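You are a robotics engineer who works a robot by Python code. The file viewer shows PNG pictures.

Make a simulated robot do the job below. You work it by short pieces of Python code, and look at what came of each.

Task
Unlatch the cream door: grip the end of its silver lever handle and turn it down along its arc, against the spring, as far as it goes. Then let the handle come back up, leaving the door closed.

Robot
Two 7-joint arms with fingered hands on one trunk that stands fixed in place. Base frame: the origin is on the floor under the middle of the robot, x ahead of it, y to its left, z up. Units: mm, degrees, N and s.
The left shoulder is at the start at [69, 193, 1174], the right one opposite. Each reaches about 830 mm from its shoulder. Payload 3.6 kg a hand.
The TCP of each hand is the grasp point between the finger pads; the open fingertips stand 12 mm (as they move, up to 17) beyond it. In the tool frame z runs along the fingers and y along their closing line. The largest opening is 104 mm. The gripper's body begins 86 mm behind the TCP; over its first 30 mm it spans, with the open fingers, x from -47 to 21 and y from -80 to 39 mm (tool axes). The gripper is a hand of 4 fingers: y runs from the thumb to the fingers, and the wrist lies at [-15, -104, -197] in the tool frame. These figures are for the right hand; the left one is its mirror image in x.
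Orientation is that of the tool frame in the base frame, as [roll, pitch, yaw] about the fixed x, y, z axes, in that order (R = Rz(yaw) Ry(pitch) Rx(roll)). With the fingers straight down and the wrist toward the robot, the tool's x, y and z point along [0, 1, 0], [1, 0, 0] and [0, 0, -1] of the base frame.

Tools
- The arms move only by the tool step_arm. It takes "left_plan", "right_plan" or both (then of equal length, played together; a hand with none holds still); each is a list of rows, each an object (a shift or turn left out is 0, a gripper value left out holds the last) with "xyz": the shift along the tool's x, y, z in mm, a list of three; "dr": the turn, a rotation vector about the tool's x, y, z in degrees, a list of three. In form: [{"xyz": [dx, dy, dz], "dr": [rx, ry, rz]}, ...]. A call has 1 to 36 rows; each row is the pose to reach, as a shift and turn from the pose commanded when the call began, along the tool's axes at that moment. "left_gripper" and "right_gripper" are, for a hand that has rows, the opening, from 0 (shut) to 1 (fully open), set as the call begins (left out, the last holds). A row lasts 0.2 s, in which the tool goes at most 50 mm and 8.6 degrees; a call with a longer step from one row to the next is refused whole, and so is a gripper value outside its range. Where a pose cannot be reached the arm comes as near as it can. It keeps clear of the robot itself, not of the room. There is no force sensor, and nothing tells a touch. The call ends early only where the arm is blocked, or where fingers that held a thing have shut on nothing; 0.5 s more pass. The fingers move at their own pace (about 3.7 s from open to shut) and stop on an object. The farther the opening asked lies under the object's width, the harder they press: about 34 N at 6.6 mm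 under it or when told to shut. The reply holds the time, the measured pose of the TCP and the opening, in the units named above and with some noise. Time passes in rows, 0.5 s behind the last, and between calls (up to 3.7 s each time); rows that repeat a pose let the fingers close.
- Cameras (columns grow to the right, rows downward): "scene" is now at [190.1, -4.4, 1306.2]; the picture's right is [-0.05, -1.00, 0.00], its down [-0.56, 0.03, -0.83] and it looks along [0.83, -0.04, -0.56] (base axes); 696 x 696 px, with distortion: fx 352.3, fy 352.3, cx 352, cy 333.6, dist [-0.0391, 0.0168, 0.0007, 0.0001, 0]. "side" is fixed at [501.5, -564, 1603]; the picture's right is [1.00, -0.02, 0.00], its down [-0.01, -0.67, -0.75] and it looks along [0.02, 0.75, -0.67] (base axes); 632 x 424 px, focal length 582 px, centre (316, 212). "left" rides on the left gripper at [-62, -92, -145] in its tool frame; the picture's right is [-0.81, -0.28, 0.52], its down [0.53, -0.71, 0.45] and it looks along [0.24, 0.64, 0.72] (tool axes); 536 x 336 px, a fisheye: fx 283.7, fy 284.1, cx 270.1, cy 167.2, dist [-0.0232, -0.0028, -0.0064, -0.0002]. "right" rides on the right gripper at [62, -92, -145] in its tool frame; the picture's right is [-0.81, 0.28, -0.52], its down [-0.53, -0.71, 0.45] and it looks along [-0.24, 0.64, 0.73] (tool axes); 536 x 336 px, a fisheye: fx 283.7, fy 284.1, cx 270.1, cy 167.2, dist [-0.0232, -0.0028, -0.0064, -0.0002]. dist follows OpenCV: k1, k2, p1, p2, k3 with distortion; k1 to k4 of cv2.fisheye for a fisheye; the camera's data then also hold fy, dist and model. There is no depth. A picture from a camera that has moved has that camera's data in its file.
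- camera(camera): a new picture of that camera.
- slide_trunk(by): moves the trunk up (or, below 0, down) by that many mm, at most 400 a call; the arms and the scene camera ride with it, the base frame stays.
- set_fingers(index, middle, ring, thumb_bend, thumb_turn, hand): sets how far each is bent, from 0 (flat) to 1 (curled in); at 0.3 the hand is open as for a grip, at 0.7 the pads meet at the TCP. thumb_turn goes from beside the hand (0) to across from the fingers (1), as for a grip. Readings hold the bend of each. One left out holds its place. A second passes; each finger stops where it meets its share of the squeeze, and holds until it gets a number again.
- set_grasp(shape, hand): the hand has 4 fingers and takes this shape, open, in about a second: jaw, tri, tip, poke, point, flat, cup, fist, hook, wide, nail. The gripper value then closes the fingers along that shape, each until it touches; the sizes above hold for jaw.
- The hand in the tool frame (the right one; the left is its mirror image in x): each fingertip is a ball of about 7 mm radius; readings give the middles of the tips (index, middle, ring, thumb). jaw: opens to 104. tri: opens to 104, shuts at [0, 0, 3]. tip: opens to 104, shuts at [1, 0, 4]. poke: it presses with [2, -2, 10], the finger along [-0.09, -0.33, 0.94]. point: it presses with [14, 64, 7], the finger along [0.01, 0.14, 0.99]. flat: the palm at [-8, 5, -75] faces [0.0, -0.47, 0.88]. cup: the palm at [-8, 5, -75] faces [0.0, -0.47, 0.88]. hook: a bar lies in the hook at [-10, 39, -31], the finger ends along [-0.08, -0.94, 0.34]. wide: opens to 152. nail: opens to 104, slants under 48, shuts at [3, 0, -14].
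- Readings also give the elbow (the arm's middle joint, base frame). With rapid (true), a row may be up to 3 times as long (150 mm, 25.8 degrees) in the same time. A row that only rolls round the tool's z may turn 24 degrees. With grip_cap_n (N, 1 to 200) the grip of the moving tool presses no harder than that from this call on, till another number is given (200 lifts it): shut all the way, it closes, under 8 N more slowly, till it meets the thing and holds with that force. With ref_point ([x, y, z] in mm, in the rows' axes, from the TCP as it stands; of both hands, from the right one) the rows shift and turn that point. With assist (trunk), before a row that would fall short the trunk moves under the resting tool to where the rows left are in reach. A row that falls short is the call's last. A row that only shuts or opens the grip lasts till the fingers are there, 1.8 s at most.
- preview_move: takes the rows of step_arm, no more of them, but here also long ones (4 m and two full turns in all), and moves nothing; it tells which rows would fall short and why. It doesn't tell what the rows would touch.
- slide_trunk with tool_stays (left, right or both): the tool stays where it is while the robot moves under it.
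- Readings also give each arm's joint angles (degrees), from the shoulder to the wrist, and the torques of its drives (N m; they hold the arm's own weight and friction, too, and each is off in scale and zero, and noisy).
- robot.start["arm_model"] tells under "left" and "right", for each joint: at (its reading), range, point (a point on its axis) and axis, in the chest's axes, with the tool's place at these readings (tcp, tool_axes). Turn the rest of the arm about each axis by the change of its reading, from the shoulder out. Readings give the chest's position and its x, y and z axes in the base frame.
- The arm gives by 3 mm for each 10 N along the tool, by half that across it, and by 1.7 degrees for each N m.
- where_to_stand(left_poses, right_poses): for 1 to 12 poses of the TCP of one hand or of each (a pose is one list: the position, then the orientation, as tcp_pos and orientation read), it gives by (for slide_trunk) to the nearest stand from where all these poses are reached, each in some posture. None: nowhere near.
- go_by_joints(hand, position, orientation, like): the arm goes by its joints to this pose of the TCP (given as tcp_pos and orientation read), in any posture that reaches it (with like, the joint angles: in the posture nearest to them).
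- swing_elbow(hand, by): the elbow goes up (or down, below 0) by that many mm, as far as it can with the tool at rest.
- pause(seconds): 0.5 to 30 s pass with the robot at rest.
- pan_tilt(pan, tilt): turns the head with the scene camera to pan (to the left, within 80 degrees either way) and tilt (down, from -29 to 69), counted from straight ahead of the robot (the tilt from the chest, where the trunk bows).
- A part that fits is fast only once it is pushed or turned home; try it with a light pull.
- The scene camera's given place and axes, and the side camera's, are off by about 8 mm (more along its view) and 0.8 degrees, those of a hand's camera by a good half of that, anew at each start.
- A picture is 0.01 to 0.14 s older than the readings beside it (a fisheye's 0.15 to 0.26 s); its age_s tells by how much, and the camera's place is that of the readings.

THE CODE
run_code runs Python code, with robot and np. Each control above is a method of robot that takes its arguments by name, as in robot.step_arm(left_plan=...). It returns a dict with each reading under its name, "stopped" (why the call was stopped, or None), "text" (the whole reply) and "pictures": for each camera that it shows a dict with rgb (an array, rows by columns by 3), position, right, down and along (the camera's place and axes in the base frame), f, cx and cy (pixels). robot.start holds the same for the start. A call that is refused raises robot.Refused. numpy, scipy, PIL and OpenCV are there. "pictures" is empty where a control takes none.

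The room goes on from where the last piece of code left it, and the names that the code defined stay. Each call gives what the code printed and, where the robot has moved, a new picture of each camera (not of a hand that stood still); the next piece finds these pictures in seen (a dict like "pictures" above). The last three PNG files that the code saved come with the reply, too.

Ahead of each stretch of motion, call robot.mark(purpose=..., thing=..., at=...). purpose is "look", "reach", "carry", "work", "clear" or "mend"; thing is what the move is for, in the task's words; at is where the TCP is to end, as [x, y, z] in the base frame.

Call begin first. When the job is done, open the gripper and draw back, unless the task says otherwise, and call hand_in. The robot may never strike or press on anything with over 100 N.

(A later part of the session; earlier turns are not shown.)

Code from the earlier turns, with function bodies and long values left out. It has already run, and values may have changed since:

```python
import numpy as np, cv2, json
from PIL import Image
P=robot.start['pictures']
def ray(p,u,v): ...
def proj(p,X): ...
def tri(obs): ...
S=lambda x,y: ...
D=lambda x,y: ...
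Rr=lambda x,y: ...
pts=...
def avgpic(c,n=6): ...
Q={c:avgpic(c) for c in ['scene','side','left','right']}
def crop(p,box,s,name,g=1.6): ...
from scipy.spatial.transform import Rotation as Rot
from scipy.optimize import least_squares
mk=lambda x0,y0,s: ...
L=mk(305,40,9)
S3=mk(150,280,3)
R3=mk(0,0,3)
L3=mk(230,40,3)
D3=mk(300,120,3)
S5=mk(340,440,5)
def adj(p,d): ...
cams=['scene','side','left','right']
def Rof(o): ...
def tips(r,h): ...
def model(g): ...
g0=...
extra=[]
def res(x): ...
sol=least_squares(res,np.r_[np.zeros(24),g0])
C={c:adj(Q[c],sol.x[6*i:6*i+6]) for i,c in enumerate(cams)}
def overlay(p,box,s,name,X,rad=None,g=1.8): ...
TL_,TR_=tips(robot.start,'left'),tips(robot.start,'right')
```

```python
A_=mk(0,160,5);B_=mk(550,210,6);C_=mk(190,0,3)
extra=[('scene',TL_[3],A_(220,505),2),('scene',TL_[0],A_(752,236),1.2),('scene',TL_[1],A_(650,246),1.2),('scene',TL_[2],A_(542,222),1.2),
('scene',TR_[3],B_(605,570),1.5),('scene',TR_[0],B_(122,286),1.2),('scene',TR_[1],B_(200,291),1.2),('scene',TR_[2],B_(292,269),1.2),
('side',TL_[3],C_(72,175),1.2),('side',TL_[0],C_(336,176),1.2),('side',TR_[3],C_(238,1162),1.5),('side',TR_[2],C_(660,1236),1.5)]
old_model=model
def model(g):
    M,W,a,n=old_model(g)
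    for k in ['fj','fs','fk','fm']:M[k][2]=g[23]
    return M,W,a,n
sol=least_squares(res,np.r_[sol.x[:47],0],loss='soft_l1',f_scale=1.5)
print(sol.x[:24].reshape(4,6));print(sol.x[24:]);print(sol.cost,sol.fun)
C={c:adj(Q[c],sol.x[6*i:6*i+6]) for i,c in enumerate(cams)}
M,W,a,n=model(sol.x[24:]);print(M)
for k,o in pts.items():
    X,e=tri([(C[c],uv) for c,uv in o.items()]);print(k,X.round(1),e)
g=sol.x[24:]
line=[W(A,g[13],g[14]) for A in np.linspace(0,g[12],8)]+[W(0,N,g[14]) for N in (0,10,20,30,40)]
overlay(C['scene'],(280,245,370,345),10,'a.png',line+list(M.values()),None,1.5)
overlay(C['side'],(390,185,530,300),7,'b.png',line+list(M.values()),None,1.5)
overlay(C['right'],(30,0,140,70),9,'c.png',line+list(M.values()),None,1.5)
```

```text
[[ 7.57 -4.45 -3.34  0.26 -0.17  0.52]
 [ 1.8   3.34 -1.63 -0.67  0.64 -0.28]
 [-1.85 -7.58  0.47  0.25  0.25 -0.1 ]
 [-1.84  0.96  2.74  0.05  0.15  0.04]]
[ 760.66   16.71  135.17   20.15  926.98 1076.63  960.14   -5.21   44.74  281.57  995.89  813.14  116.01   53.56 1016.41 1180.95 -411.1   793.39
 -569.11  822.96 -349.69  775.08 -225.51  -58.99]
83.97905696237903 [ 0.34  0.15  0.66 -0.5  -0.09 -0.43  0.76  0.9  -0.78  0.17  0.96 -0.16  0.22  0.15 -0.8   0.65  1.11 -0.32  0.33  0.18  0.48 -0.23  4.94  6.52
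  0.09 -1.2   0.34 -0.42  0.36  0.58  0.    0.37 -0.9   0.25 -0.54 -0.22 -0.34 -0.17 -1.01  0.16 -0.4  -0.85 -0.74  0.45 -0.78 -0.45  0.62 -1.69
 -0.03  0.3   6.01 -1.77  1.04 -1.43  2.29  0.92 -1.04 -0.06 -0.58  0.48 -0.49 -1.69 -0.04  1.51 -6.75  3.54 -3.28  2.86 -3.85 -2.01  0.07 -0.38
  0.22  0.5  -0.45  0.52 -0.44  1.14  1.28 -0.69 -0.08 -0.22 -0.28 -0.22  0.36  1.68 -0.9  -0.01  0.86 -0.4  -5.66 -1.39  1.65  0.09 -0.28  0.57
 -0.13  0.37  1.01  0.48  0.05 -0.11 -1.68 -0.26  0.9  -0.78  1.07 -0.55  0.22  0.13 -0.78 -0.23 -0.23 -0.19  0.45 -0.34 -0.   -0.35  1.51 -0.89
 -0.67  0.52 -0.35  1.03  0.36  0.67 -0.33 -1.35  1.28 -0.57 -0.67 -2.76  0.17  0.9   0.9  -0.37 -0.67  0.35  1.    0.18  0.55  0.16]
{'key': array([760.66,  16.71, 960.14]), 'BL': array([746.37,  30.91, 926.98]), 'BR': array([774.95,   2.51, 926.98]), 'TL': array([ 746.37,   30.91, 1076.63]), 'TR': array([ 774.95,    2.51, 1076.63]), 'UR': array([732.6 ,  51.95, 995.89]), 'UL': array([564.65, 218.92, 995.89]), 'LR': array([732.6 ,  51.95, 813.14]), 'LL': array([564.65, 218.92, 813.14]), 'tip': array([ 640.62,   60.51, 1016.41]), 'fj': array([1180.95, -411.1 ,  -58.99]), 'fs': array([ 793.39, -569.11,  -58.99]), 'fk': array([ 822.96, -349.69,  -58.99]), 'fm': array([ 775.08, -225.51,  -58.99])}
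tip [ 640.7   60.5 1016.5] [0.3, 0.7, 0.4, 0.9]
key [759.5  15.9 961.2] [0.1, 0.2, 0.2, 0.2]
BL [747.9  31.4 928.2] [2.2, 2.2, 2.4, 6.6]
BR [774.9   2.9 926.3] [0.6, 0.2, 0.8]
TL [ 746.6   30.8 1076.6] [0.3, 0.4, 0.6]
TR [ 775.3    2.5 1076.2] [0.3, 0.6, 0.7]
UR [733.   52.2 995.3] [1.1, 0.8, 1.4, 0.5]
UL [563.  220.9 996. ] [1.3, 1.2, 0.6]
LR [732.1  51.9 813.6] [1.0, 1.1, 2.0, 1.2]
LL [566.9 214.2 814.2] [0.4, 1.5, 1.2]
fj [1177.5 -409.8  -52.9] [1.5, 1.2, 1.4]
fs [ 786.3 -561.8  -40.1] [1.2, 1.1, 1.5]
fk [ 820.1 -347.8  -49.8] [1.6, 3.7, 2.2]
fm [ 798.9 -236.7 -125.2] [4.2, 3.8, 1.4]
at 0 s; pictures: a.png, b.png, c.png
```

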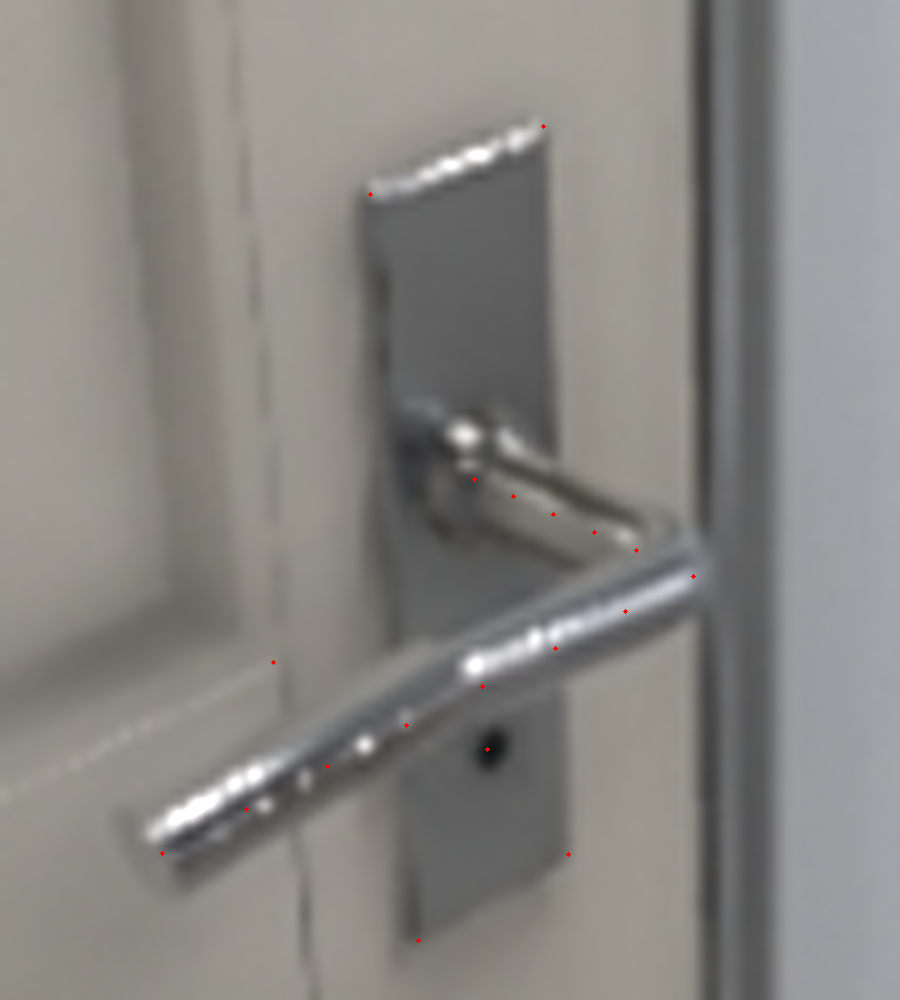

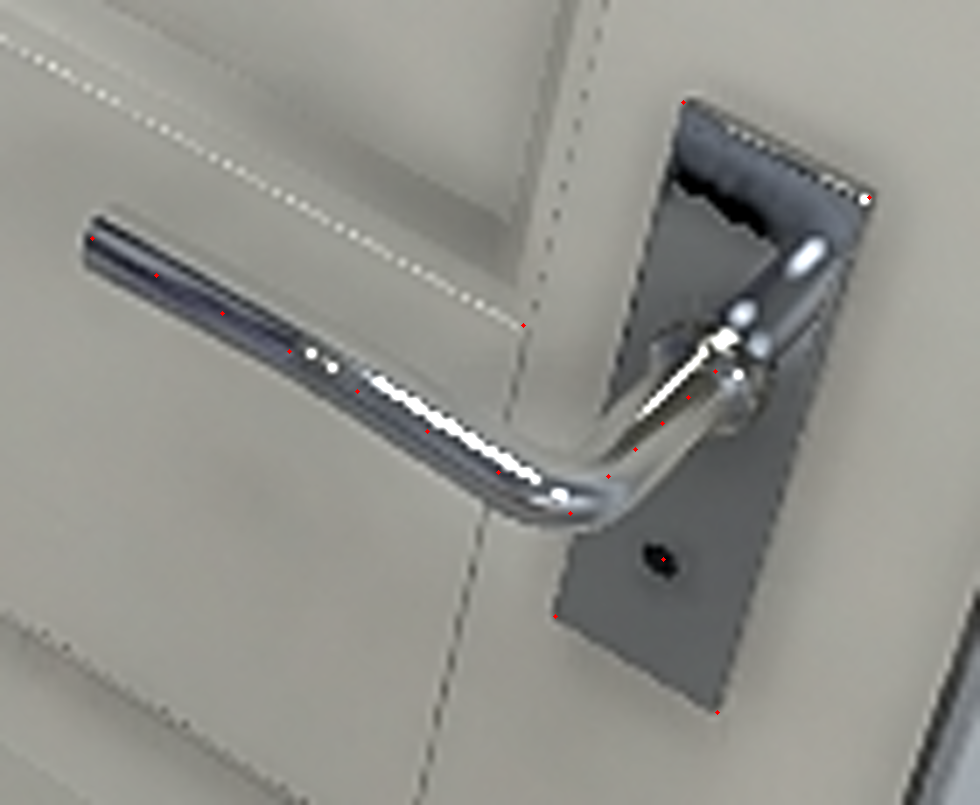

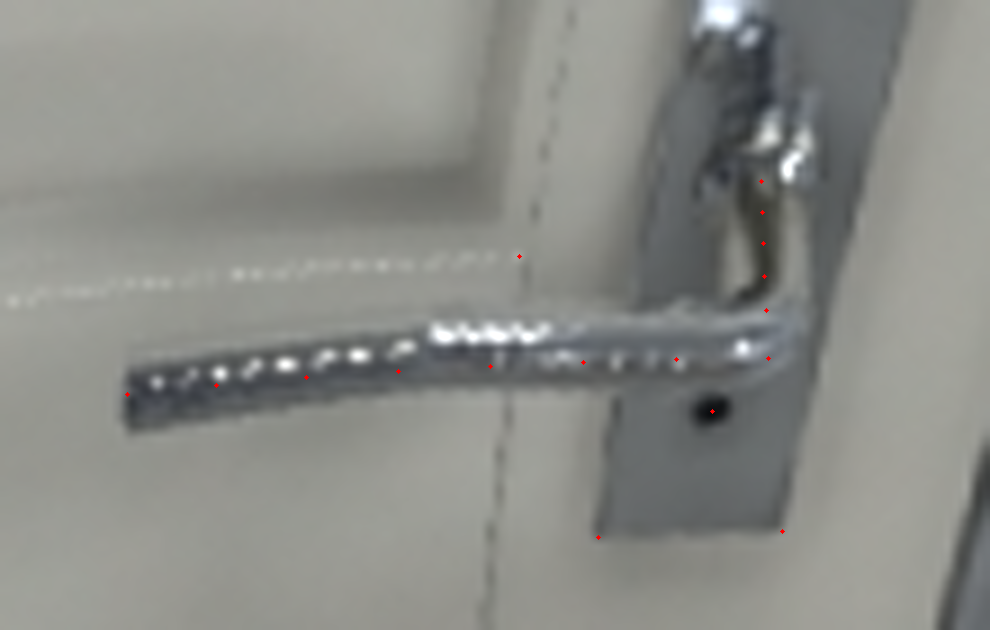

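```python
from scipy.spatial.transform import Slerp
Z=np.array([0,0,1.])
def Rg(tilt):
    t=np.radians(tilt);z=-n*np.cos(t)-Z*np.sin(t);x=a;return np.stack([x,np.cross(z,x),z],1)
def rows(p0,R0,poses):
    return [dict(xyz=[float(v) for v in R0.T@(p-p0)],dr=[float(v) for v in Rot.from_matrix(R0.T@R).as_rotvec(degrees=True)]) for p,R in poses]
def arc(p,R,piv,ang):
    T=Rot.from_rotvec(n*np.radians(ang)).as_matrix();return piv+T@(p-piv),T@R
p0=np.array(robot.start['right_tcp_pos']);R0=Rof(robot.start['right_orientation'])
piv=W(0,53.5,1016.4);pg=W(99,51,1017.3)
for tilt in (0,10,20):
    R=Rg(tilt)
    poses=[(pg+70*n,R),(pg,R)]+[arc(pg,R,piv,t) for t in (15,30,45,60,70)]
    r=robot.preview_move(right_plan=rows(p0,R0,poses));print(tilt,r['text'])
AM=robot.start['arm_model']['right']
def fk(q,r):
    Rc=np.array(r['chest axes']).T;pc=np.array(r['chest position'])
    R=np.eye(3);t=np.zeros(3);ax=[];po=[]
    for i in range(7):
        w=np.array(AM['axis'][i]);w=w/np.linalg.norm(w);c=np.array(AM['point'][i])
        ax.append(Rc@R@w);po.append(pc+Rc@(R@c+t))
        Ri=Rot.from_rotvec(w*np.radians(q[i]-AM['at'][i])).as_matrix()
        t=t+R@(c-Ri@c);R=R@Ri
    return pc+Rc@(R@np.array(AM['tcp'])+t),Rc@R@np.array(AM['tool_axes']).T,np.array(ax),np.array(po)
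print(fk(robot.start['right_joint angles'],robot.start)[:2])
def ik(p,R,q0,r):
    def f(q):
        pp,RR,_,_=fk(q,r);return np.r_[pp-p,5*Rot.from_matrix(RR@R.T).as_rotvec(degrees=True),.02*(q-q0)]
    rg=np.array(AM['range']);return least_squares(f,q0,bounds=(rg[:,0],rg[:,1])).x
for tilt in (0,15):
    R=Rg(tilt);q=np.array(robot.start['right_joint angles']);sl=Slerp([0,1],Rot.from_matrix([R0,R]))
    for p_,R_ in [(p0+(pg+70*n-p0)*s,sl(s).as_matrix()) for s in np.linspace(.2,1,5)]+[(pg,R)]+[arc(pg,R,piv,t) for t in (15,30,45,60)]:
        q=ik(p_,R_,q,robot.start);f=fk(q,robot.start);print(tilt,q.round(0),f[3][3].round(0),f[3][5].round(0))
```

```text
0 right hand would fall short: row 5, 6, 7 (row 5: joint 5, 7 at its end (1 is at the shoulder); short by 26.0 mm and 17.0 degrees; the last pose is in reach with the trunk moved by -150.0 mm; with assist the robot looks for a place from which the rows are in reach)
right fingertips at the last pose, as now bent (base frame): [[662.0, 46.0, 938.0], [666.0, 43.0, 954.0], [667.0, 36.0, 970.0], [740.0, -34.0, 903.0]]
10 right hand would fall short: row 5, 6, 7 (row 5: joint 5, 7 at its end (1 is at the shoulder); short by 25.0 mm and 16.0 degrees; another posture of the arm reaches the last pose; with assist the robot looks for a place from which the rows are in reach)
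right fingertips at the last pose, as now bent (base frame): [[670.0, 52.0, 937.0], [674.0, 50.0, 953.0], [675.0, 43.0, 970.0], [733.0, -40.0, 903.0]]
20 right hand would fall short: row 5, 6, 7 (row 5: joint 5, 7 at its end (1 is at the shoulder); short by 26.0 mm and 16.0 degrees; another posture of the arm reaches the last pose; with assist the robot looks for a place from which the rows are in reach)
right fingertips at the last pose, as now bent (base frame): [[679.0, 57.0, 936.0], [683.0, 54.0, 952.0], [684.0, 48.0, 969.0], [724.0, -46.0, 904.0]]
(array([ 524.8 , -286.76, 1150.9 ]), array([[-0.,  1.,  0.],
       [ 1.,  0., -0.],
       [-0.,  0., -1.]]))
0 [  91.   63.  -35.  121. -118.   77. -138.] [ 219. -462. 1124.] [ 387. -283. 1278.]
0 [  72.   62.  -32.  128. -138.   53. -131.] [ 198. -460. 1077.] [ 375. -262. 1193.]
0 [  53.   48.  -26.  125. -161.   31. -133.] [ 187. -414.  988.] [ 386. -235. 1098.]
0 [  47.   32.  -27.  110. -164.    1. -151.] [ 183. -344.  925.] [ 421. -198. 1002.]
0 [  55.   22.  -39.   84. -164.  -36. -158.] [ 225. -292.  921.] [ 477. -150.  913.]
0 [  65.   12.  -43.   67. -164.  -40. -159.] [ 274. -239.  941.] [ 526. -100.  913.]
0 [  72.   15.  -54.   56. -164.  -51. -166.] [ 296. -247.  965.] [ 547. -121.  895.]
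0 [  79.   14.  -65.   42. -164.  -63. -172.] [ 320. -239.  991.] [ 572. -145.  885.]
0 [  90.   -1.  -77.    2. -164.  -86. -172.] [ 348. -159. 1032.] [ 600. -174.  893.]
0 [  94.    2.  -89.    2. -164.  -85. -172.] [ 357. -173. 1049.] [ 620. -202.  934.]
15 [  93.   61.  -36.  119. -117.   81. -140.] [ 229. -456. 1126.] [ 395. -281. 1287.]
15 [  79.   61.  -35.  126. -131.   60. -136.] [ 214. -455. 1087.] [ 386. -259. 1214.]
15 [  64.   53.  -33.  125. -150.   39. -137.] [ 209. -429. 1025.] [ 394. -234. 1133.]
15 [  55.   40.  -34.  115. -161.   15. -144.] [ 207. -380.  965.] [ 420. -203. 1049.]
15 [  57.   30.  -41.   96. -164.  -14. -153.] [ 226. -330.  941.] [ 462. -164.  967.]
15 [  66.   20.  -46.   81. -164.  -16. -154.] [ 274. -278.  952.] [ 512. -115.  967.]
15 [  70.   22.  -54.   75. -164.  -24. -164.] [ 284. -288.  967.] [ 523. -125.  947.]
15 [  77.   24.  -63.   68. -164.  -33. -172.] [ 301. -295.  990.] [ 541. -143.  935.]
15 [  88.   23.  -77.   54. -164.  -44. -172.] [ 331. -287. 1030.] [ 581. -171.  941.]
15 [  95.    1.  -90.    2. -164.  -74. -172.] [ 357. -167. 1051.] [ 622. -190.  938.]
at 0 s; pictures: scene, side
```

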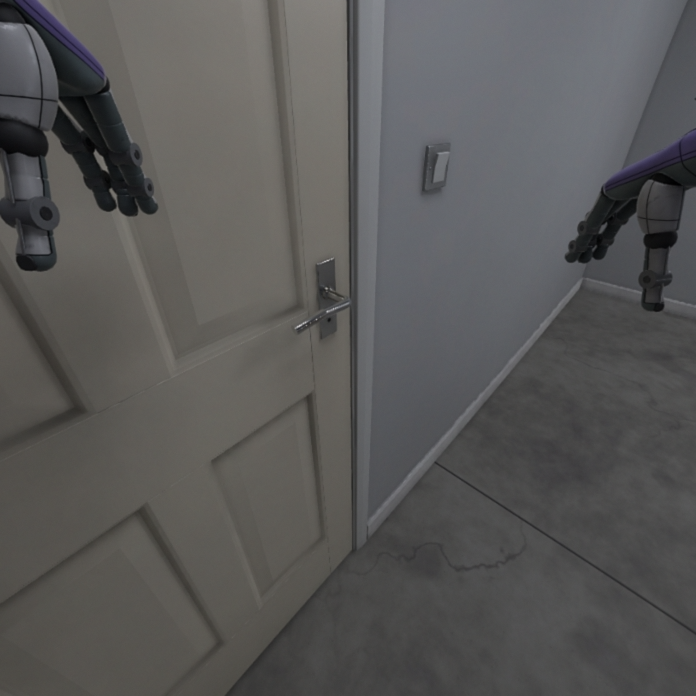

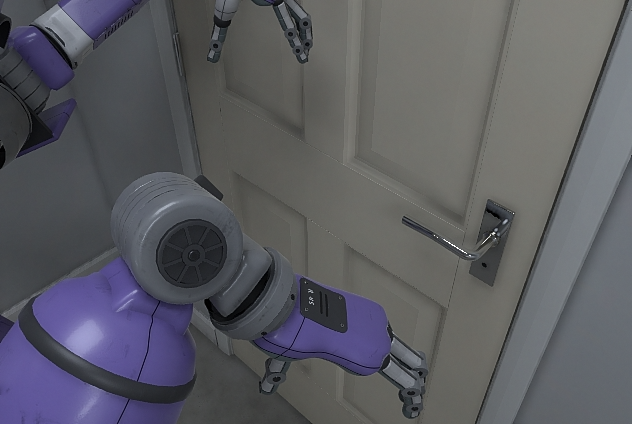

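```python
rg=np.array(AM['range']);rng=np.random.default_rng(0)
def ikm(p,R,q0,r,w=.3):
    def f(q):
        pp,RR,_,_=fk(q,r);u=(q-rg.mean(1))/(np.diff(rg)[:,0]/2)
        return np.r_[pp-p,5*Rot.from_matrix(RR@R.T).as_rotvec(degrees=True),w*u**4*5]
    s=least_squares(f,np.clip(q0,rg[:,0]+.1,rg[:,1]-.1),bounds=(rg[:,0],rg[:,1]),max_nfev=60);return s.x,np.linalg.norm(s.fun[:6])
F=np.diag([-1,-1,1.])
for flip,tilt in [(0,10),(0,20),(0,30),(0,45),(1,-10),(1,0),(1,10)]:
    R=Rg(tilt)@(F if flip else np.eye(3))
    q=np.array([70,40,-60,90,-150,-20,-150.]) if not flip else np.array([70,30,-40,90,-60,50,-70.])
    print('flip',flip,'tilt',tilt)
    for t in (0,30,45,60):
        q,e=ikm(*arc(pg,R,piv,t),q,robot.start);f=fk(q,robot.start);print('  ',t,q.round(0),round(e,1),f[3][3].round(0),f[3][5].round(0))
    poses=[(pg+70*n,R),(pg,R)]+[arc(pg,R,piv,t) for t in (15,30,45,60,70)]
    print(robot.preview_move(right_plan=rows(p0,R0,poses))['text'])
```

```text
flip 0 tilt 10
   0 [  69.   21.  -52.   77. -149.  -25. -167.] 0.0 [ 280. -279.  959.] [ 515. -111.  949.]
   30 [  77.   22.  -64.   61. -164.  -42. -172.] 6.1 [ 306. -281.  989.] [ 552. -146.  918.]
   45 [  88.   17.  -78.   39. -164.  -58. -172.] 35.7 [ 339. -254. 1027.] [ 596. -175.  920.]
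   60 [  94.    1.  -90.    2. -164.  -78. -172.] 52.2 [ 357. -169. 1050.] [ 622. -195.  936.]
right hand would fall short: row 5, 6, 7 (row 5: joint 5, 7 at its end (1 is at the shoulder); short by 25.0 mm and 16.0 degrees; another posture of the arm reaches the last pose; with assist the robot looks for a place from which the rows are in reach)
right fingertips at the last pose, as now bent (base frame): [[670.0, 52.0, 937.0], [674.0, 50.0, 953.0], [675.0, 43.0, 970.0], [733.0, -40.0, 903.0]]
flip 0 tilt 20
   0 [  70.   24.  -51.   85. -151.  -10. -163.] 0.0 [ 282. -295.  969.] [ 509. -117.  987.]
   30 [  76.   26.  -62.   74. -164.  -24. -172.] 5.6 [ 298. -304.  991.] [ 532. -138.  951.]
   45 [  88.   27.  -77.   63. -164.  -33. -172.] 38.9 [ 326. -305. 1034.] [ 567. -164.  959.]
   60 [  97.   21.  -91.   45. -164.  -45. -172.] 72.2 [ 352. -275. 1068.] [ 609. -184.  970.]
right hand would fall short: row 5, 6, 7 (row 5: joint 5, 7 at its end (1 is at the shoulder); short by 26.0 mm and 16.0 degrees; another posture of the arm reaches the last pose; with assist the robot looks for a place from which the rows are in reach)
right fingertips at the last pose, as now bent (base frame): [[679.0, 57.0, 936.0], [683.0, 54.0, 952.0], [684.0, 48.0, 969.0], [724.0, -46.0, 904.0]]
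flip 0 tilt 30
   0 [  75.   27.  -54.   89. -151.    4. -157.] 0.0 [ 294. -311.  991.] [ 508. -118. 1025.]
   30 [  76.   28.  -61.   83. -164.   -6. -172.] 2.4 [ 295. -313.  994.] [ 514. -124.  984.]
   45 [  88.   30.  -76.   75. -164.  -13. -172.] 37.1 [ 320. -323. 1040.] [ 544. -146.  990.]
   60 [  99.   29.  -90.   67. -164.  -19. -172.] 72.6 [ 343. -315. 1083.] [ 574. -159. 1006.]
right hand would fall short: row 5, 6, 7 (row 5: joint 5, 7 at its end (1 is at the shoulder); short by 25.0 mm and 15.0 degrees; another posture of the arm reaches the last pose; with assist the robot looks for a place from which the rows are in reach)
right fingertips at the last pose, as now bent (base frame): [[688.0, 60.0, 934.0], [693.0, 57.0, 950.0], [693.0, 52.0, 967.0], [715.0, -50.0, 905.0]]
flip 0 tilt 45
   0 [  92.   32.  -70.   91. -146.   17. -145.] 0.0 [ 327. -331. 1063.] [ 515. -112. 1083.]
   30 [  81.   28.  -63.   91. -164.   19. -168.] 0.0 [ 309. -313. 1012.] [ 499.  -96. 1032.]
   45 [  89.   30.  -74.   86. -164.   13. -172.] 30.3 [ 324. -322. 1045.] [ 518. -108. 1028.]
   60 [ 101.   30.  -89.   80. -164.   10. -172.] 66.7 [ 343. -319. 1091.] [ 540. -114. 1037.]
right hand would fall short: row 5, 6, 7 (row 5: joint 5, 7 at its end (1 is at the shoulder); short by 19.0 mm and 12.0 degrees; another posture of the arm reaches the last pose; with assist the robot looks for a place from which the rows are in reach)
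right fingertips at the last pose, as now bent (base frame): [[703.0, 62.0, 931.0], [708.0, 59.0, 947.0], [708.0, 55.0, 964.0], [700.0, -53.0, 909.0]]
flip 1 tilt -10
   0 [  88.   29.  -65.   96. -134.   40.   21.] 0.0 [ 323. -319. 1042.] [ 494.  -90. 1086.]
   30 [  62.   14.  -38.   94. -161.   46.  -19.] 0.0 [ 264. -248.  934.] [ 480.  -76. 1020.]
   45 [  49.  -15.   -4.   89. -164.   45.  -77.] 2.6 [ 207. -109.  904.] [484. -81. 984.]
   60 [  50.   -9.   -9.   83. -163.   31.  -84.] 0.0 [ 212. -140.  899.] [492. -87. 952.]
right hand would fall short: row 5, 6 (row 5: joint 5 at its end (1 is at the shoulder); short by 12.0 mm and 7.0 degrees; another posture of the arm reaches the last pose; with assist the robot looks for a place from which the rows are in reach)
right fingertips at the last pose, as now bent (base frame): [[748.0, -26.0, 909.0], [745.0, -21.0, 893.0], [739.0, -20.0, 877.0], [655.0, 37.0, 943.0]]
flip 1 tilt 0
   0 [ 106.   30.  -83.   94. -122.   42.   27.] 0.0 [ 348. -323. 1118.] [ 505.  -79. 1122.]
   30 [  98.   27.  -86.   95. -158.   49.   28.] 0.0 [ 344. -308. 1077.] [ 478.  -53. 1051.]
   45 [ 125.   15. -128.   91. -164.   47.   62.] 21.9 [ 376. -251. 1197.] [ 481.  -39. 1031.]
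   60 [ 130.    0. -147.   86. -164.   54.   74.] 38.6 [ 379. -176. 1219.] [481. -21. 997.]
right hand would fall short: row 5, 6, 7 (row 5: joint 5 at its end (1 is at the shoulder); short by 17.0 mm and 10.0 degrees; another posture of the arm reaches the last pose; with assist the robot looks for a place from which the rows are in reach)
right fingertips at the last pose, as now bent (base frame): [[742.0, -34.0, 909.0], [739.0, -29.0, 893.0], [732.0, -28.0, 877.0], [662.0, 45.0, 944.0]]
flip 1 tilt 10
   0 [ 111.   27.  -85.   89. -110.   52.   22.] 0.0 [ 360. -305. 1145.] [ 520.  -64. 1154.]
   30 [ 114.   22. -102.   94. -146.   55.   37.] 0.0 [ 368. -283. 1147.] [ 482.  -26. 1079.]
   45 [ 116.   18. -114.   91. -159.   58.   46.] 0.0 [ 374. -262. 1154.] [ 474.  -19. 1033.]
   60 [ 126.    4. -141.   86. -164.   59.   67.] 0.1 [ 382. -194. 1198.] [475. -20. 987.]
right hand would fall short: row 7 (row 7: joint 3, 5 at its end (1 is at the shoulder); short by 9.0 mm and 5.0 degrees; another posture of the arm reaches the last pose; with assist the robot looks for a place from which the rows are in reach)
right fingertips at the last pose, as now bent (base frame): [[734.0, -41.0, 909.0], [732.0, -37.0, 893.0], [724.0, -35.0, 877.0], [670.0, 51.0, 943.0]]
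at 0 s; pictures: scene, side
```

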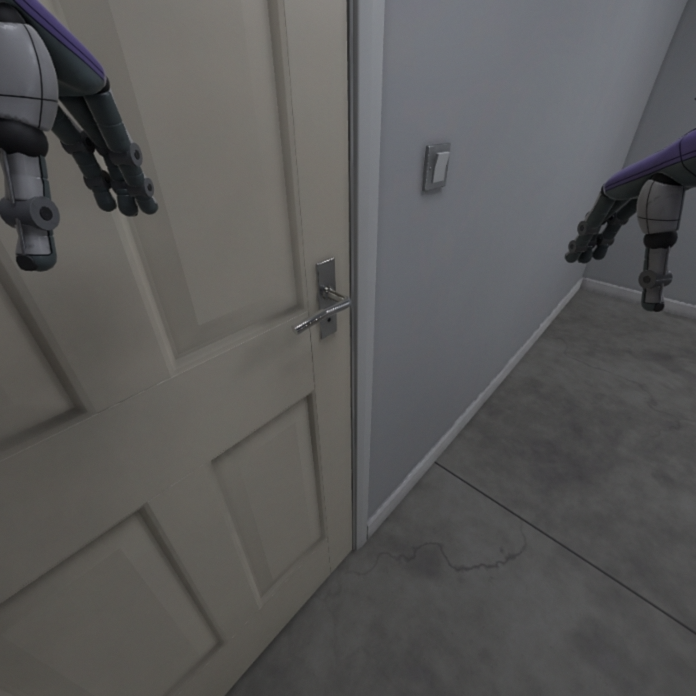

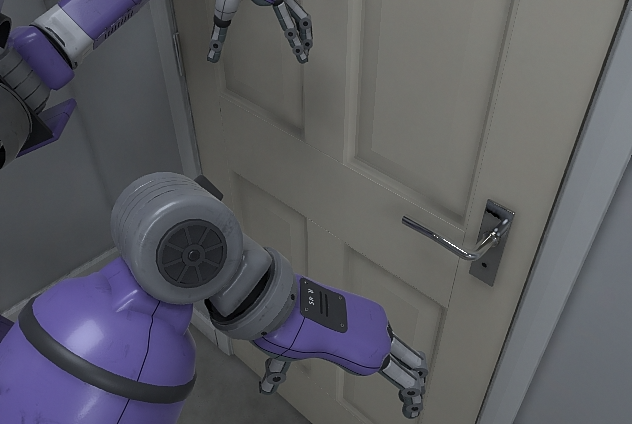

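```python
o_=W(0,0,0)
for tilt in (0,5,10,15):
    R=Rg(tilt);q=np.array([65,25,-45,90,25,25,20.]);print('tilt',tilt)
    qpre,e=ik(pg+80*n,R,q,robot.start),0;print(' pre',qpre.round(0));q=qpre
    for t in (0,15,30,45,60,70):
        pp,RR=arc(pg,R,piv,t);q=ik(pp,RR,q,robot.start);f=fk(q,robot.start);print('  ',t,q.round(0),np.linalg.norm(f[0]-pp).round(1),f[3][3].round(0),f[3][5].round(0))
R=Rg(10);qpre=ik(pg+80*n,R,np.array([68,35,-50,95,25,20,15.]),robot.start);print(qpre)
qs=np.array(robot.start['right_joint angles'])
box=np.array([[x,y,z] for x in(-47,24) for y in (-68,74) for z in (-129,11)]+[[62,-92,-145]])
for s in np.linspace(0,1,11):
    q=qs+(qpre-qs)*s;p_,R_,_,po=fk(q,robot.start);B=p_+box@R_.T
    print(round(s,1),p_.round(0),'dev',np.linalg.norm(p_-(p0+(pg+80*n-p0)*s)).round(0),'wall',((B-o_)@n).min().round(0),'z',R_[:,2],po[5].round(0))
```

```text
tilt 0
 pre [ 56.  26. -43.  86.  24.  37.  16.]
   0 [ 66.  14. -47.  67.  22.  40.  18.] 0.0 [ 278. -245.  946.] [ 526. -100.  913.]
   15 [ 71.  14. -52.  56.  14.  51.  15.] 0.0 [ 295. -245.  963.] [ 547. -121.  895.]
   30 [ 77.  13. -56.  43.   7.  62.  11.] 0.0 [ 314. -235.  982.] [ 571. -145.  885.]
   45 [ 84.   7. -61.  21.   1.  76.   4.] 0.0 [ 338. -201. 1012.] [ 595. -169.  884.]
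   60 [ 88.   5. -64.  11.  -5.  81.  -4.] 9.5 [ 349. -191. 1031.] [ 606. -192.  899.]
   70 [ 90.   6. -67.  11.  -9.  80. -10.] 15.2 [ 352. -198. 1038.] [ 613. -205.  913.]
tilt 5
 pre [ 56.  28. -43.  91.  25.  29.  17.]
   0 [ 66.  17. -47.  72.  23.  32.  18.] 0.0 [ 276. -260.  948.] [ 520. -106.  930.]
   15 [ 70.  18. -53.  64.  15.  42.  15.] 0.0 [ 289. -263.  962.] [ 538. -124.  912.]
   30 [ 75.  17. -57.  53.   8.  51.  11.] 0.0 [ 304. -258.  977.] [ 559. -144.  900.]
   45 [ 80.  15. -60.  41.   1.  60.   4.] 0.0 [ 321. -247.  995.] [ 581. -166.  896.]
   60 [ 85.  10. -64.  24.  -4.  70.  -4.] 0.0 [ 340. -220. 1019.] [ 603. -188.  901.]
   70 [ 90.   6. -66.  11.  -8.  77. -10.] 3.5 [ 351. -196. 1037.] [ 612. -201.  911.]
tilt 10
 pre [ 56.  31. -43.  95.  25.  22.  18.]
   0 [ 67.  19. -48.  77.  23.  24.  19.] 0.0 [ 275. -272.  952.] [ 515. -111.  949.]
   15 [ 70.  20. -53.  70.  16.  33.  15.] 0.0 [ 286. -277.  964.] [ 530. -125.  929.]
   30 [ 74.  20. -57.  62.   9.  41.  10.] 0.0 [ 298. -276.  976.] [ 547. -143.  916.]
   45 [ 78.  19. -61.  53.   2.  48.   4.] 0.0 [ 311. -270.  990.] [ 567. -162.  909.]
   60 [ 82.  17. -64.  42.  -4.  55.  -3.] 0.0 [ 325. -259. 1005.] [ 587. -182.  910.]
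   70 [ 85.  16. -65.  35.  -8.  60.  -9.] 0.0 [ 334. -249. 1017.] [ 600. -195.  914.]
tilt 15
 pre [ 57.  33. -43.  98.  26.  14.  19.]
   0 [ 68.  21. -49.  81.  24.  17.  19.] 0.0 [ 277. -284.  958.] [ 512. -115.  967.]
   15 [ 71.  23. -54.  75.  17.  25.  15.] 0.0 [ 285. -289.  968.] [ 523. -125.  947.]
   30 [ 74.  23. -58.  69.  10.  32.  10.] 0.0 [ 294. -289.  978.] [ 537. -140.  932.]
   45 [ 77.  22. -61.  61.   3.  38.   4.] 0.0 [ 304. -286.  988.] [ 554. -156.  922.]
   60 [ 80.  21. -64.  53.  -3.  44.  -4.] 0.0 [ 314. -280. 1000.] [ 572. -174.  919.]
   70 [ 82.  20. -65.  47.  -7.  47.  -9.] 0.0 [ 322. -274. 1008.] [ 584. -186.  921.]
[ 57.35  31.7  -44.63  94.53  29.88  22.4   14.16]
0.0 [ 525. -287. 1151.] dev 2.0 wall 312.0 z [ 0. -0. -1.] [ 420. -302. 1348.]
0.1 [ 515. -203. 1121.] dev 62.0 wall 259.0 z [-0.16  0.37 -0.92] [ 443. -291. 1314.]
0.2 [ 493. -129. 1114.] dev 113.0 wall 222.0 z [-0.34  0.67 -0.65] [ 462. -280. 1277.]
0.3 [ 473.  -73. 1128.] dev 151.0 wall 199.0 z [-0.44  0.86 -0.25] [ 478. -268. 1238.]
0.4 [ 466.  -37. 1153.] dev 173.0 wall 184.0 z [-0.39  0.9   0.19] [ 489. -255. 1197.]
0.5 [ 477.  -20. 1176.] dev 178.0 wall 174.0 z [-0.16  0.83  0.54] [ 495. -242. 1156.]
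0.6 [ 504.  -16. 1184.] dev 166.0 wall 164.0 z [0.18 0.69 0.7 ] [ 497. -228. 1113.]
0.7 [ 538.  -18. 1170.] dev 140.0 wall 153.0 z [0.53 0.57 0.63] [ 494. -214. 1071.]
0.8 [ 571.  -20. 1134.] dev 100.0 wall 140.0 z [0.76 0.52 0.37] [ 487. -199. 1029.]
0.9 [ 592.  -17. 1080.] dev 53.0 wall 124.0 z [0.82 0.57 0.06] [ 475. -183.  988.]
1.0 [ 598.   -6. 1017.] dev 0.0 wall 107.0 z [ 0.69  0.7  -0.17] [ 459. -168.  949.]
at 0 s; pictures: none, as the robot has not moved
```

```python
RG=Rg(10);ppre=pg-70*RG[:,2]
qpre=ik(ppre,RG,np.array([62,33,-48,95,26,22,17.]),robot.start)
robot.mark(purpose='reach',thing='end of the silver lever handle',at=[float(v) for v in pg])
r=robot.go_by_joints(hand='right',position=[float(v) for v in ppre],orientation=[float(v) for v in Rot.from_matrix(RG).as_euler('xyz',degrees=True)],like=[float(v) for v in qpre])
print(ppre,Rot.from_matrix(RG).as_euler('xyz',degrees=True));print(r['text']);rpre=r
```

```text
Traceback (most recent call last):
  File "code10", line 5, in <module>
    r=robot.go_by_joints(hand='right',position=[float(v) for v in ppre],orientation=[float(v) for v in Rot.from_matrix(RG).as_euler('xyz',degrees=True)],like=[float(v) for v in qpre])
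Refused: it found no way there; nothing moved
at 0 s; pictures: scene, side
```

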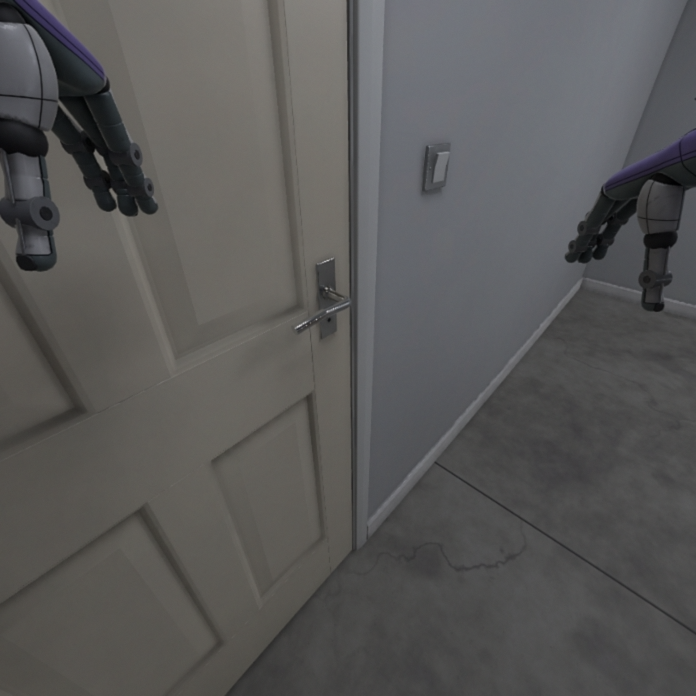

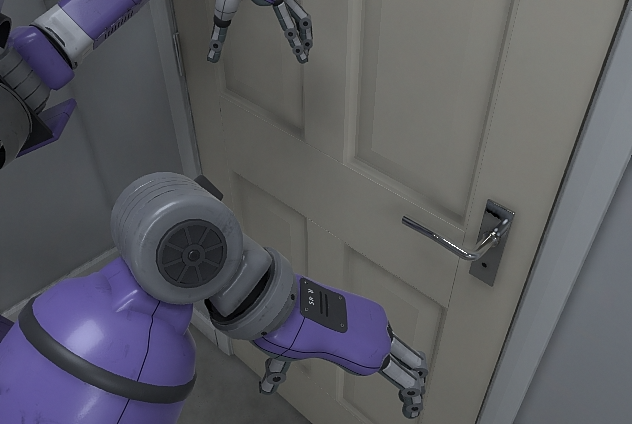

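```python
def jpath(e6=1.0,N=400):
    out=[];qq=[]
    pA,RA,_,_=fk(qs,robot.start)
    for s in np.linspace(0,1,N+1):
        q=qs+(qpre-qs)*s
        q[5]=qs[5]+(qpre[5]-qs[5])*(1-(1-s)**e6)
        p_,R_,_,_=fk(q,robot.start);out.append((p_+(p0-pA)*(1-s),R_));qq.append(q)
    return out,qq
def plen(path):
    d=[max(np.linalg.norm(b[0]-a_[0])/50,np.degrees(Rot.from_matrix(a_[1].T@b[1]).magnitude())/8.6) for a_,b in zip(path,path[1:])]
    return np.r_[0,np.cumsum(d)]
for e6 in (1,1.5,2,3):
    path,qq=jpath(e6);Lc=plen(path)
    idx=[int(np.searchsorted(Lc,v-1e-9)) for v in np.linspace(0,Lc[-1],25)[1:]]
    poses=[path[i] for i in idx]
    B=np.concatenate([p_+box@R_.T for p_,R_ in path])
    print(e6,'rows',Lc[-1].round(1),'len',sum(np.linalg.norm(b[0]-a_[0]) for a_,b in zip(path,path[1:])).round(0),'wall',((B-o_)@n).min().round(0),'ymax',B[:,1].max().round(0))
    print(np.array([p_ for p_,_ in poses[::3]]).round(0).tolist())
    poses+=[(pg,RG)]+[arc(pg,RG,piv,t) for t in (15,30,45,60,70)]
    print(robot.preview_move(right_plan=rows(p0,R0,poses))['text'])
```

```text
1 rows 36.8 len 549.0 wall 96.0 ymax 56.0
[[521.0, -238.0, 1132.0], [493.0, -121.0, 1119.0], [471.0, -51.0, 1146.0], [477.0, -20.0, 1179.0], [506.0, -13.0, 1194.0], [547.0, -15.0, 1179.0], [583.0, -15.0, 1135.0], [603.0, -8.0, 1075.0]]
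right hand would fall short: row 15, 16, 17, 18, 19, 20, 21, 22, 23, 24, 25, 26, 27, 28, 29, 30 (row 15: joint 1, 5 at its end (1 is at the shoulder); short by 6.0 mm and 103.0 degrees; another posture of the arm reaches the last pose; with assist the robot looks for a place from which the rows are in reach)
right fingertips at the last pose, as now bent (base frame): [[670.0, 52.0, 937.0], [674.0, 50.0, 953.0], [675.0, 43.0, 970.0], [733.0, -40.0, 903.0]]
1.5 rows 37.9 len 545.0 wall 96.0 ymax 48.0
[[527.0, -233.0, 1136.0], [509.0, -111.0, 1137.0], [497.0, -45.0, 1172.0], [511.0, -23.0, 1203.0], [546.0, -23.0, 1207.0], [584.0, -27.0, 1177.0], [609.0, -23.0, 1123.0], [613.0, -10.0, 1063.0]]
right hand would fall short: row 15, 16, 17, 18, 19, 20, 21, 22, 23, 24, 25, 26, 27, 28, 29, 30 (row 15: joint 1, 5 at its end (1 is at the shoulder); short by 4.0 mm and 98.0 degrees; another posture of the arm reaches the last pose; with assist the robot looks for a place from which the rows are in reach)
right fingertips at the last pose, as now bent (base frame): [[670.0, 52.0, 937.0], [674.0, 50.0, 953.0], [675.0, 43.0, 970.0], [733.0, -40.0, 903.0]]
2 rows 38.7 len 548.0 wall 95.0 ymax 45.0
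[[531.0, -233.0, 1141.0], [522.0, -106.0, 1153.0], [516.0, -46.0, 1193.0], [534.0, -30.0, 1221.0], [570.0, -34.0, 1217.0], [604.0, -36.0, 1178.0], [620.0, -29.0, 1119.0], [616.0, -11.0, 1060.0]]
right hand would fall short: row 14, 15, 16, 17, 18, 19, 20, 21, 22, 23, 24, 25, 26, 27, 28, 29, 30 (row 14: joint 1, 5 at its end (1 is at the shoulder); short by 5.0 mm and 97.0 degrees; another posture of the arm reaches the last pose; with assist the robot looks for a place from which the rows are in reach)
right fingertips at the last pose, as now bent (base frame): [[670.0, 52.0, 937.0], [674.0, 50.0, 953.0], [675.0, 43.0, 970.0], [733.0, -40.0, 903.0]]
3 rows 39.9 len 556.0 wall 90.0 ymax 44.0
[[539.0, -230.0, 1149.0], [541.0, -104.0, 1180.0], [540.0, -51.0, 1226.0], [561.0, -44.0, 1248.0], [594.0, -50.0, 1230.0], [621.0, -48.0, 1179.0], [628.0, -33.0, 1116.0], [618.0, -12.0, 1060.0]]
right hand would fall short: row 14, 15, 16, 17, 18, 19, 20, 21, 22, 23, 24, 25, 26, 27, 28, 29, 30 (row 14: joint 1, 5 at its end (1 is at the shoulder); short by 5.0 mm and 92.0 degrees; another posture of the arm reaches the last pose; with assist the robot looks for a place from which the rows are in reach)
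right fingertips at the last pose, as now bent (base frame): [[670.0, 52.0, 937.0], [674.0, 50.0, 953.0], [675.0, 43.0, 970.0], [733.0, -40.0, 903.0]]
at 0 s; pictures: scene, side
```

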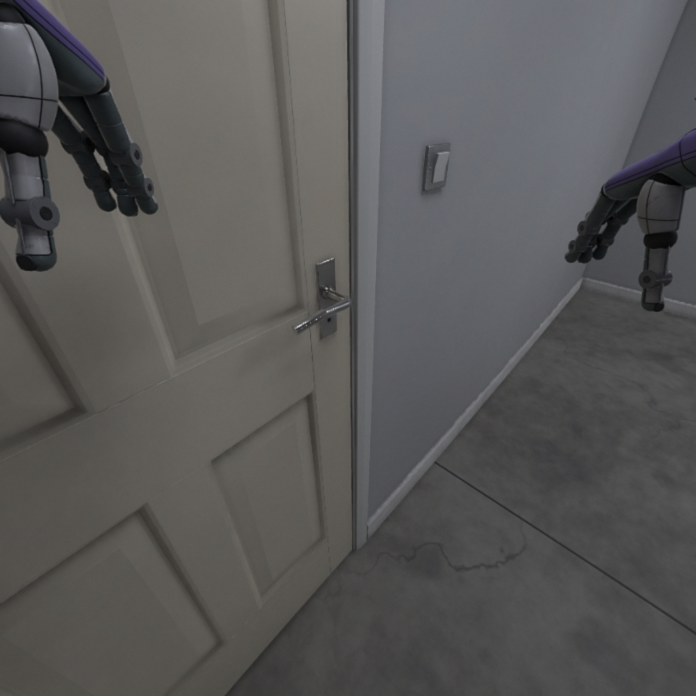

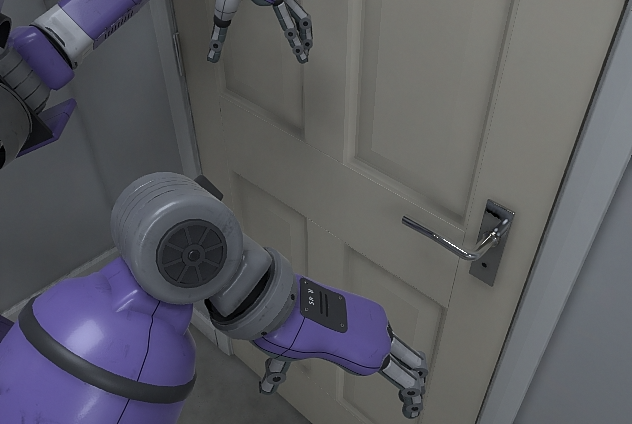

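```python
pl=np.array(robot.start['left_tcp_pos']);Rl=Rof(robot.start['left_orientation'])
angs=(15,30,40,50,60,70,80)
for hand,flip,tilt in [('right',1,10),('right',1,13),('right',1,16),('right',1,20),('right',1,25),('right',1,30),('left',0,10),('left',0,20),('left',0,30),('left',0,40),('left',1,0),('left',1,10)]:
    R=Rg(tilt)@(F if flip else np.eye(3))
    poses=[(pg-70*R[:,2],R),(pg,R)]+[arc(pg,R,piv,t) for t in angs]
    rw=rows(*((p0,R0) if hand=='right' else (pl,Rl)),poses)
    print(hand,flip,tilt,np.linalg.norm(rw[0]['dr']).round(0),robot.preview_move(**{hand+'_plan':rw})['text'].split('\n')[0])
for tilt in (15,20,25):
    R=Rg(tilt)@F;q=qs.copy();sl=Slerp([0,1],Rot.from_matrix([R0,R]));pp=pg-70*R[:,2]
    for p_,R_ in [(p0+(pp-p0)*s,sl(s).as_matrix()) for s in np.linspace(.125,1,8)]+[(pg,R)]+[arc(pg,R,piv,t) for t in (15,30,45,60)]:
        q=ik(p_,R_,q,robot.start);f=fk(q,robot.start);print(tilt,q.round(0),f[3][3].round(0),f[3][5].round(0))
```

```text
right 1 10 146.0 right hand would fall short: row 8, 9 (row 8: joint 3, 5 at its end (1 is at the shoulder); short by 9.0 mm and 5.0 degrees; another posture of the arm reaches the last pose; with assist the robot looks for a place from which the rows are in reach)
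right 1 13 145.0 right hand would fall short: row 9 (row 9: joint 3, 5 at its end (1 is at the shoulder); short by 14.0 mm and 9.0 degrees; another posture of the arm reaches the last pose; with assist the robot looks for a place from which the rows are in reach)
right 1 16 144.0 right hand would fall short: row 9 (row 9: joint 3, 5 at its end (1 is at the shoulder); short by 4.0 mm and 2.0 degrees; another posture of the arm reaches the last pose; with assist the robot looks for a place from which the rows are in reach)
right 1 20 143.0 every row is in reach
right 1 25 142.0 every row is in reach
right 1 30 141.0 every row is in reach
left 0 10 90.0 left hand would fall short: row 1, 2, 3, 4, 5, 6, 7, 8, 9 (row 1: the arm would meet the robot's body; short by 51.0 mm and 15.0 degrees; no clear posture reaches the last pose from here; with assist the robot looks for a place from which the rows are in reach)
left 0 20 82.0 left hand would fall short: row 1, 2, 5, 6, 7, 8, 9 (row 1: the arm would meet the robot's body; short by 25.0 mm and 7.0 degrees; no clear posture reaches the last pose from here; with assist the robot looks for a place from which the rows are in reach)
left 0 30 74.0 left hand would fall short: row 7, 8, 9 (row 7: joint 2 at its end (1 is at the shoulder); short by 8.0 mm and 4.0 degrees; the last pose is in reach with the trunk moved by -250.0 mm; with assist the robot looks for a place from which the rows are in reach)
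left 0 40 66.0 left hand would fall short: row 9 (row 9: joint 2, 7 at its end (1 is at the shoulder); short by 14.0 mm and 8.0 degrees; the last pose is in reach with the trunk moved by -150.0 mm; with assist the robot looks for a place from which the rows are in reach)
left 1 0 149.0 every row is in reach
left 1 10 146.0 every row is in reach
15 [ 105.   53.  -40.  104. -112.  105. -125.] [ 274. -427. 1151.] [ 440. -280. 1337.]
15 [ 103.   48.  -40.  103. -113.  107. -106.] [ 292. -409. 1139.] [ 457. -259. 1323.]
15 [ 100.   43.  -39.  102. -113.  108.  -87.] [ 305. -391. 1123.] [ 470. -239. 1306.]
15 [  96.   39.  -37.  101. -114.  107.  -68.] [ 315. -373. 1103.] [ 479. -219. 1285.]
15 [  92.   34.  -36.  102. -116.  105.  -49.] [ 322. -352. 1080.] [ 484. -196. 1262.]
15 [  88.   29.  -34.  103. -119.  102.  -31.] [ 325. -327. 1055.] [ 485. -170. 1238.]
15 [  83.   23.  -33.  103. -125.   99.  -13.] [ 326. -297. 1028.] [ 484. -139. 1212.]
15 [  79.   16.  -32.  103. -133.   95.    4.] [ 323. -261. 1003.] [ 481. -103. 1187.]
15 [  84.    8.  -37.   86. -137.   87.    0.] [ 341. -217. 1019.] [ 529.  -55. 1169.]
15 [  81.   10.  -45.   90. -149.   83.   -1.] [ 332. -225. 1006.] [ 503.  -30. 1134.]
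15 [  79.   12.  -53.   92. -163.   79.   -1.] [ 324. -232.  995.] [ 485.  -12. 1092.]
15 [  98.   19.  -87.   90. -164.   70.   22.] [ 356. -265. 1071.] [ 476.   -2. 1044.]
15 [ 117.   10. -124.   85. -164.   67.   49.] [ 381. -223. 1155.] [475.  -2. 994.]
20 [ 105.   52.  -41.  105. -113.  106. -125.] [ 275. -426. 1152.] [ 439. -277. 1338.]
20 [ 104.   47.  -41.  103. -114.  108. -106.] [ 295. -406. 1141.] [ 456. -253. 1325.]
20 [ 101.   42.  -40.  101. -115.  110.  -87.] [ 310. -386. 1127.] [ 471. -230. 1310.]
20 [  98.   37.  -38.  101. -115.  110.  -67.] [ 322. -365. 1109.] [ 481. -207. 1293.]
20 [  95.   32.  -37.  100. -117.  109.  -49.] [ 331. -341. 1088.] [ 488. -183. 1273.]
20 [  91.   26.  -35.  100. -120.  107.  -30.] [ 336. -315. 1065.] [ 492. -156. 1251.]
20 [  87.   20.  -34.  100. -125.  105.  -12.] [ 338. -284. 1042.] [ 493. -126. 1229.]
20 [  83.   14.  -33.   99. -132.  101.    4.] [ 336. -249. 1020.] [ 492.  -92. 1207.]
20 [  87.    6.  -37.   82. -136.   92.    0.] [ 350. -207. 1034.] [ 538.  -45. 1183.]
20 [  84.    8.  -46.   87. -148.   88.    0.] [ 342. -215. 1020.] [ 511.  -18. 1148.]
20 [  83.   10.  -54.   89. -161.   84.    1.] [ 334. -222. 1008.] [ 490.    3. 1104.]
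20 [  95.   16.  -81.   88. -164.   77.   17.] [ 355. -248. 1058.] [ 479.   14. 1054.]
20 [ 111.   11. -114.   83. -164.   73.   38.] [ 377. -225. 1126.] [ 477.   16. 1001.]
25 [ 106.   52.  -41.  105. -114.  106. -125.] [ 277. -425. 1153.] [ 438. -273. 1339.]
25 [ 105.   46.  -41.  103. -115.  110. -105.] [ 298. -403. 1143.] [ 456. -246. 1328.]
25 [ 103.   41.  -41.  101. -116.  112.  -86.] [ 315. -380. 1131.] [ 471. -220. 1315.]
25 [ 100.   35.  -40.   99. -117.  113.  -67.] [ 329. -356. 1115.] [ 484. -195. 1299.]
25 [  97.   30.  -38.   98. -119.  113.  -48.] [ 340. -330. 1096.] [ 493. -169. 1282.]
25 [  94.   24.  -36.   97. -122.  112.  -30.] [ 346. -301. 1076.] [ 499. -142. 1264.]
25 [  90.   18.  -35.   96. -126.  110.  -13.] [ 349. -269. 1056.] [ 502. -112. 1245.]
25 [  87.   11.  -33.   94. -132.  106.    4.] [ 348. -235. 1037.] [ 504.  -80. 1225.]
25 [  90.    4.  -38.   78. -136.   96.   -0.] [ 357. -195. 1050.] [ 549.  -35. 1195.]
25 [  87.    6.  -47.   84. -148.   93.    0.] [ 350. -203. 1033.] [ 519.   -5. 1160.]
25 [  85.    8.  -56.   86. -160.   89.    1.] [ 343. -209. 1021.] [ 496.   18. 1114.]
25 [  94.   12.  -78.   85. -164.   83.   14.] [ 356. -229. 1053.] [ 483.   31. 1062.]
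25 [ 107.   10. -106.   80. -164.   79.   31.] [ 375. -216. 1107.] [ 480.   34. 1007.]
at 0 s; pictures: scene, side
```

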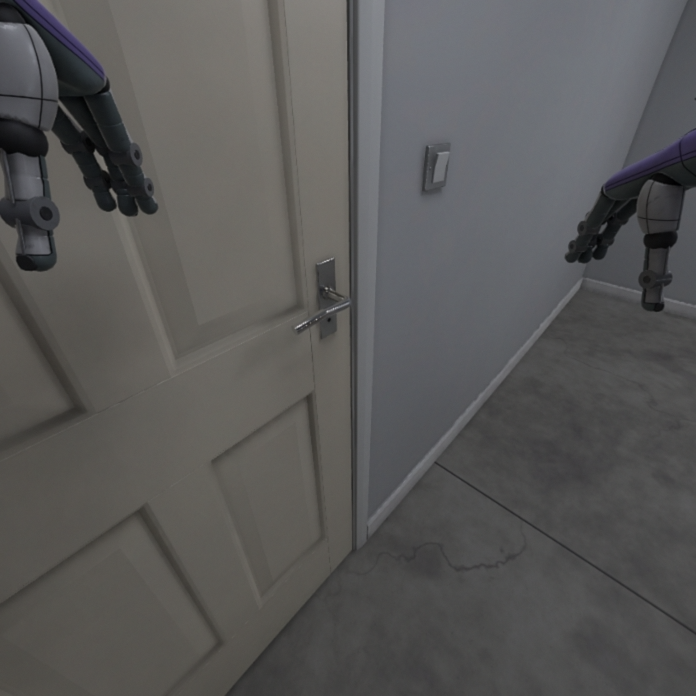

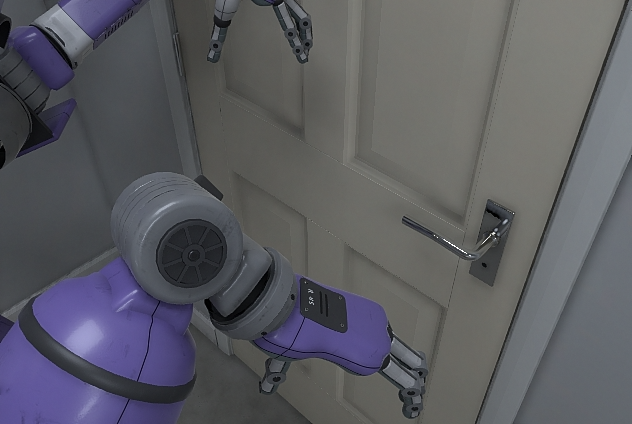

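```python
RG=Rg(16)@F;pg=W(96,52,1017.2);ppre=pg-55*RG[:,2]
sl=Slerp([0,1],Rot.from_matrix([R0,RG]))
w=np.r_[.35,.7,np.ones(16),.75,.45,.2];ss=np.cumsum(w)/w.sum();ss[-1]=1
ctrl=ppre-70*RG[:,2]
poses=[((1-s)**2*p0+2*s*(1-s)*ctrl+s*s*ppre,sl(s).as_matrix()) for s in ss]
print(robot.preview_move(right_plan=rows(p0,R0,poses+[(pg,RG)]+[arc(pg,RG,piv,t) for t in (15,30,40,50,60,70)]))['text'])
robot.mark(purpose='reach',thing='end of the silver lever handle',at=[float(v) for v in pg])
r=robot.step_arm(right_plan=rows(p0,R0,poses),right_gripper=0.5)
print(ppre,Rot.from_matrix(RG).as_euler('xyz',degrees=True));print(r['text']);rpre=r
```

```text
every row is in reach
right fingertips at the last pose, as now bent (base frame): [[730.0, -46.0, 912.0], [727.0, -42.0, 896.0], [719.0, -40.0, 880.0], [675.0, 53.0, 945.0]]
[ 618.64   10.02 1032.36] [-106.      0.    -44.83]
time_s: 4.5
left_tcp_pos: [440.1, 152.9, 1234.5]
left_orientation: [179.9, 0.1, 90.1]
left_finger_gap: 103.9
left_shape: jaw
left_bend: [0.3, 0.3, 0.3, 0.3, 0.97]
left_fingertips: [[-6.1, 58.3, 2.7], [10.5, 59.2, 4.2], [28.2, 60.4, -0.4], [-0.4, -59.4, 1.9]]
left_joint angles: [141.6, 47.5, -65.0, 114.9, 88.2, -107.5, 65.2]
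left_joint torques: [11.13, -1.63, 6.74, -2.83, -0.4, 0.31, -0.03]
left_elbow: [274.4, 407.0, 1275.5]
right_tcp_pos: [618.5, 8.8, 1031.9]
right_orientation: [-106.1, 0.2, -44.7]
right_finger_gap: 51.3
right_shape: jaw
right_bend: [0.5, 0.5, 0.5, 0.51, 1.0]
right_fingertips: [[5.9, 32.8, 4.2], [-9.8, 33.3, 3.7], [-26.9, 33.5, -0.5], [-0.8, -34.4, 2.0]]
right_joint angles: [85.3, 19.5, -41.2, 98.2, -127.2, 89.3, 7.8]
right_joint torques: [11.74, -0.74, 8.53, 3.86, -0.12, -0.77, 0.09]
right_elbow: [332.0, -279.2, 1029.8]
right joints allow a turn about the tool's z of: [200.0, -60.0]
trunk travel left (down, up): [-407.0, 129.0]
chest position: [51.6, -0.6, 1183.3]
chest axes: [[0.8854, 0.0, -0.4649], [0.0, 1.0, 0.0], [0.4649, 0.0, 0.8854]]
head pan, tilt: [-2.6, 33.9]
at 4 s; pictures: scene, right, side
```

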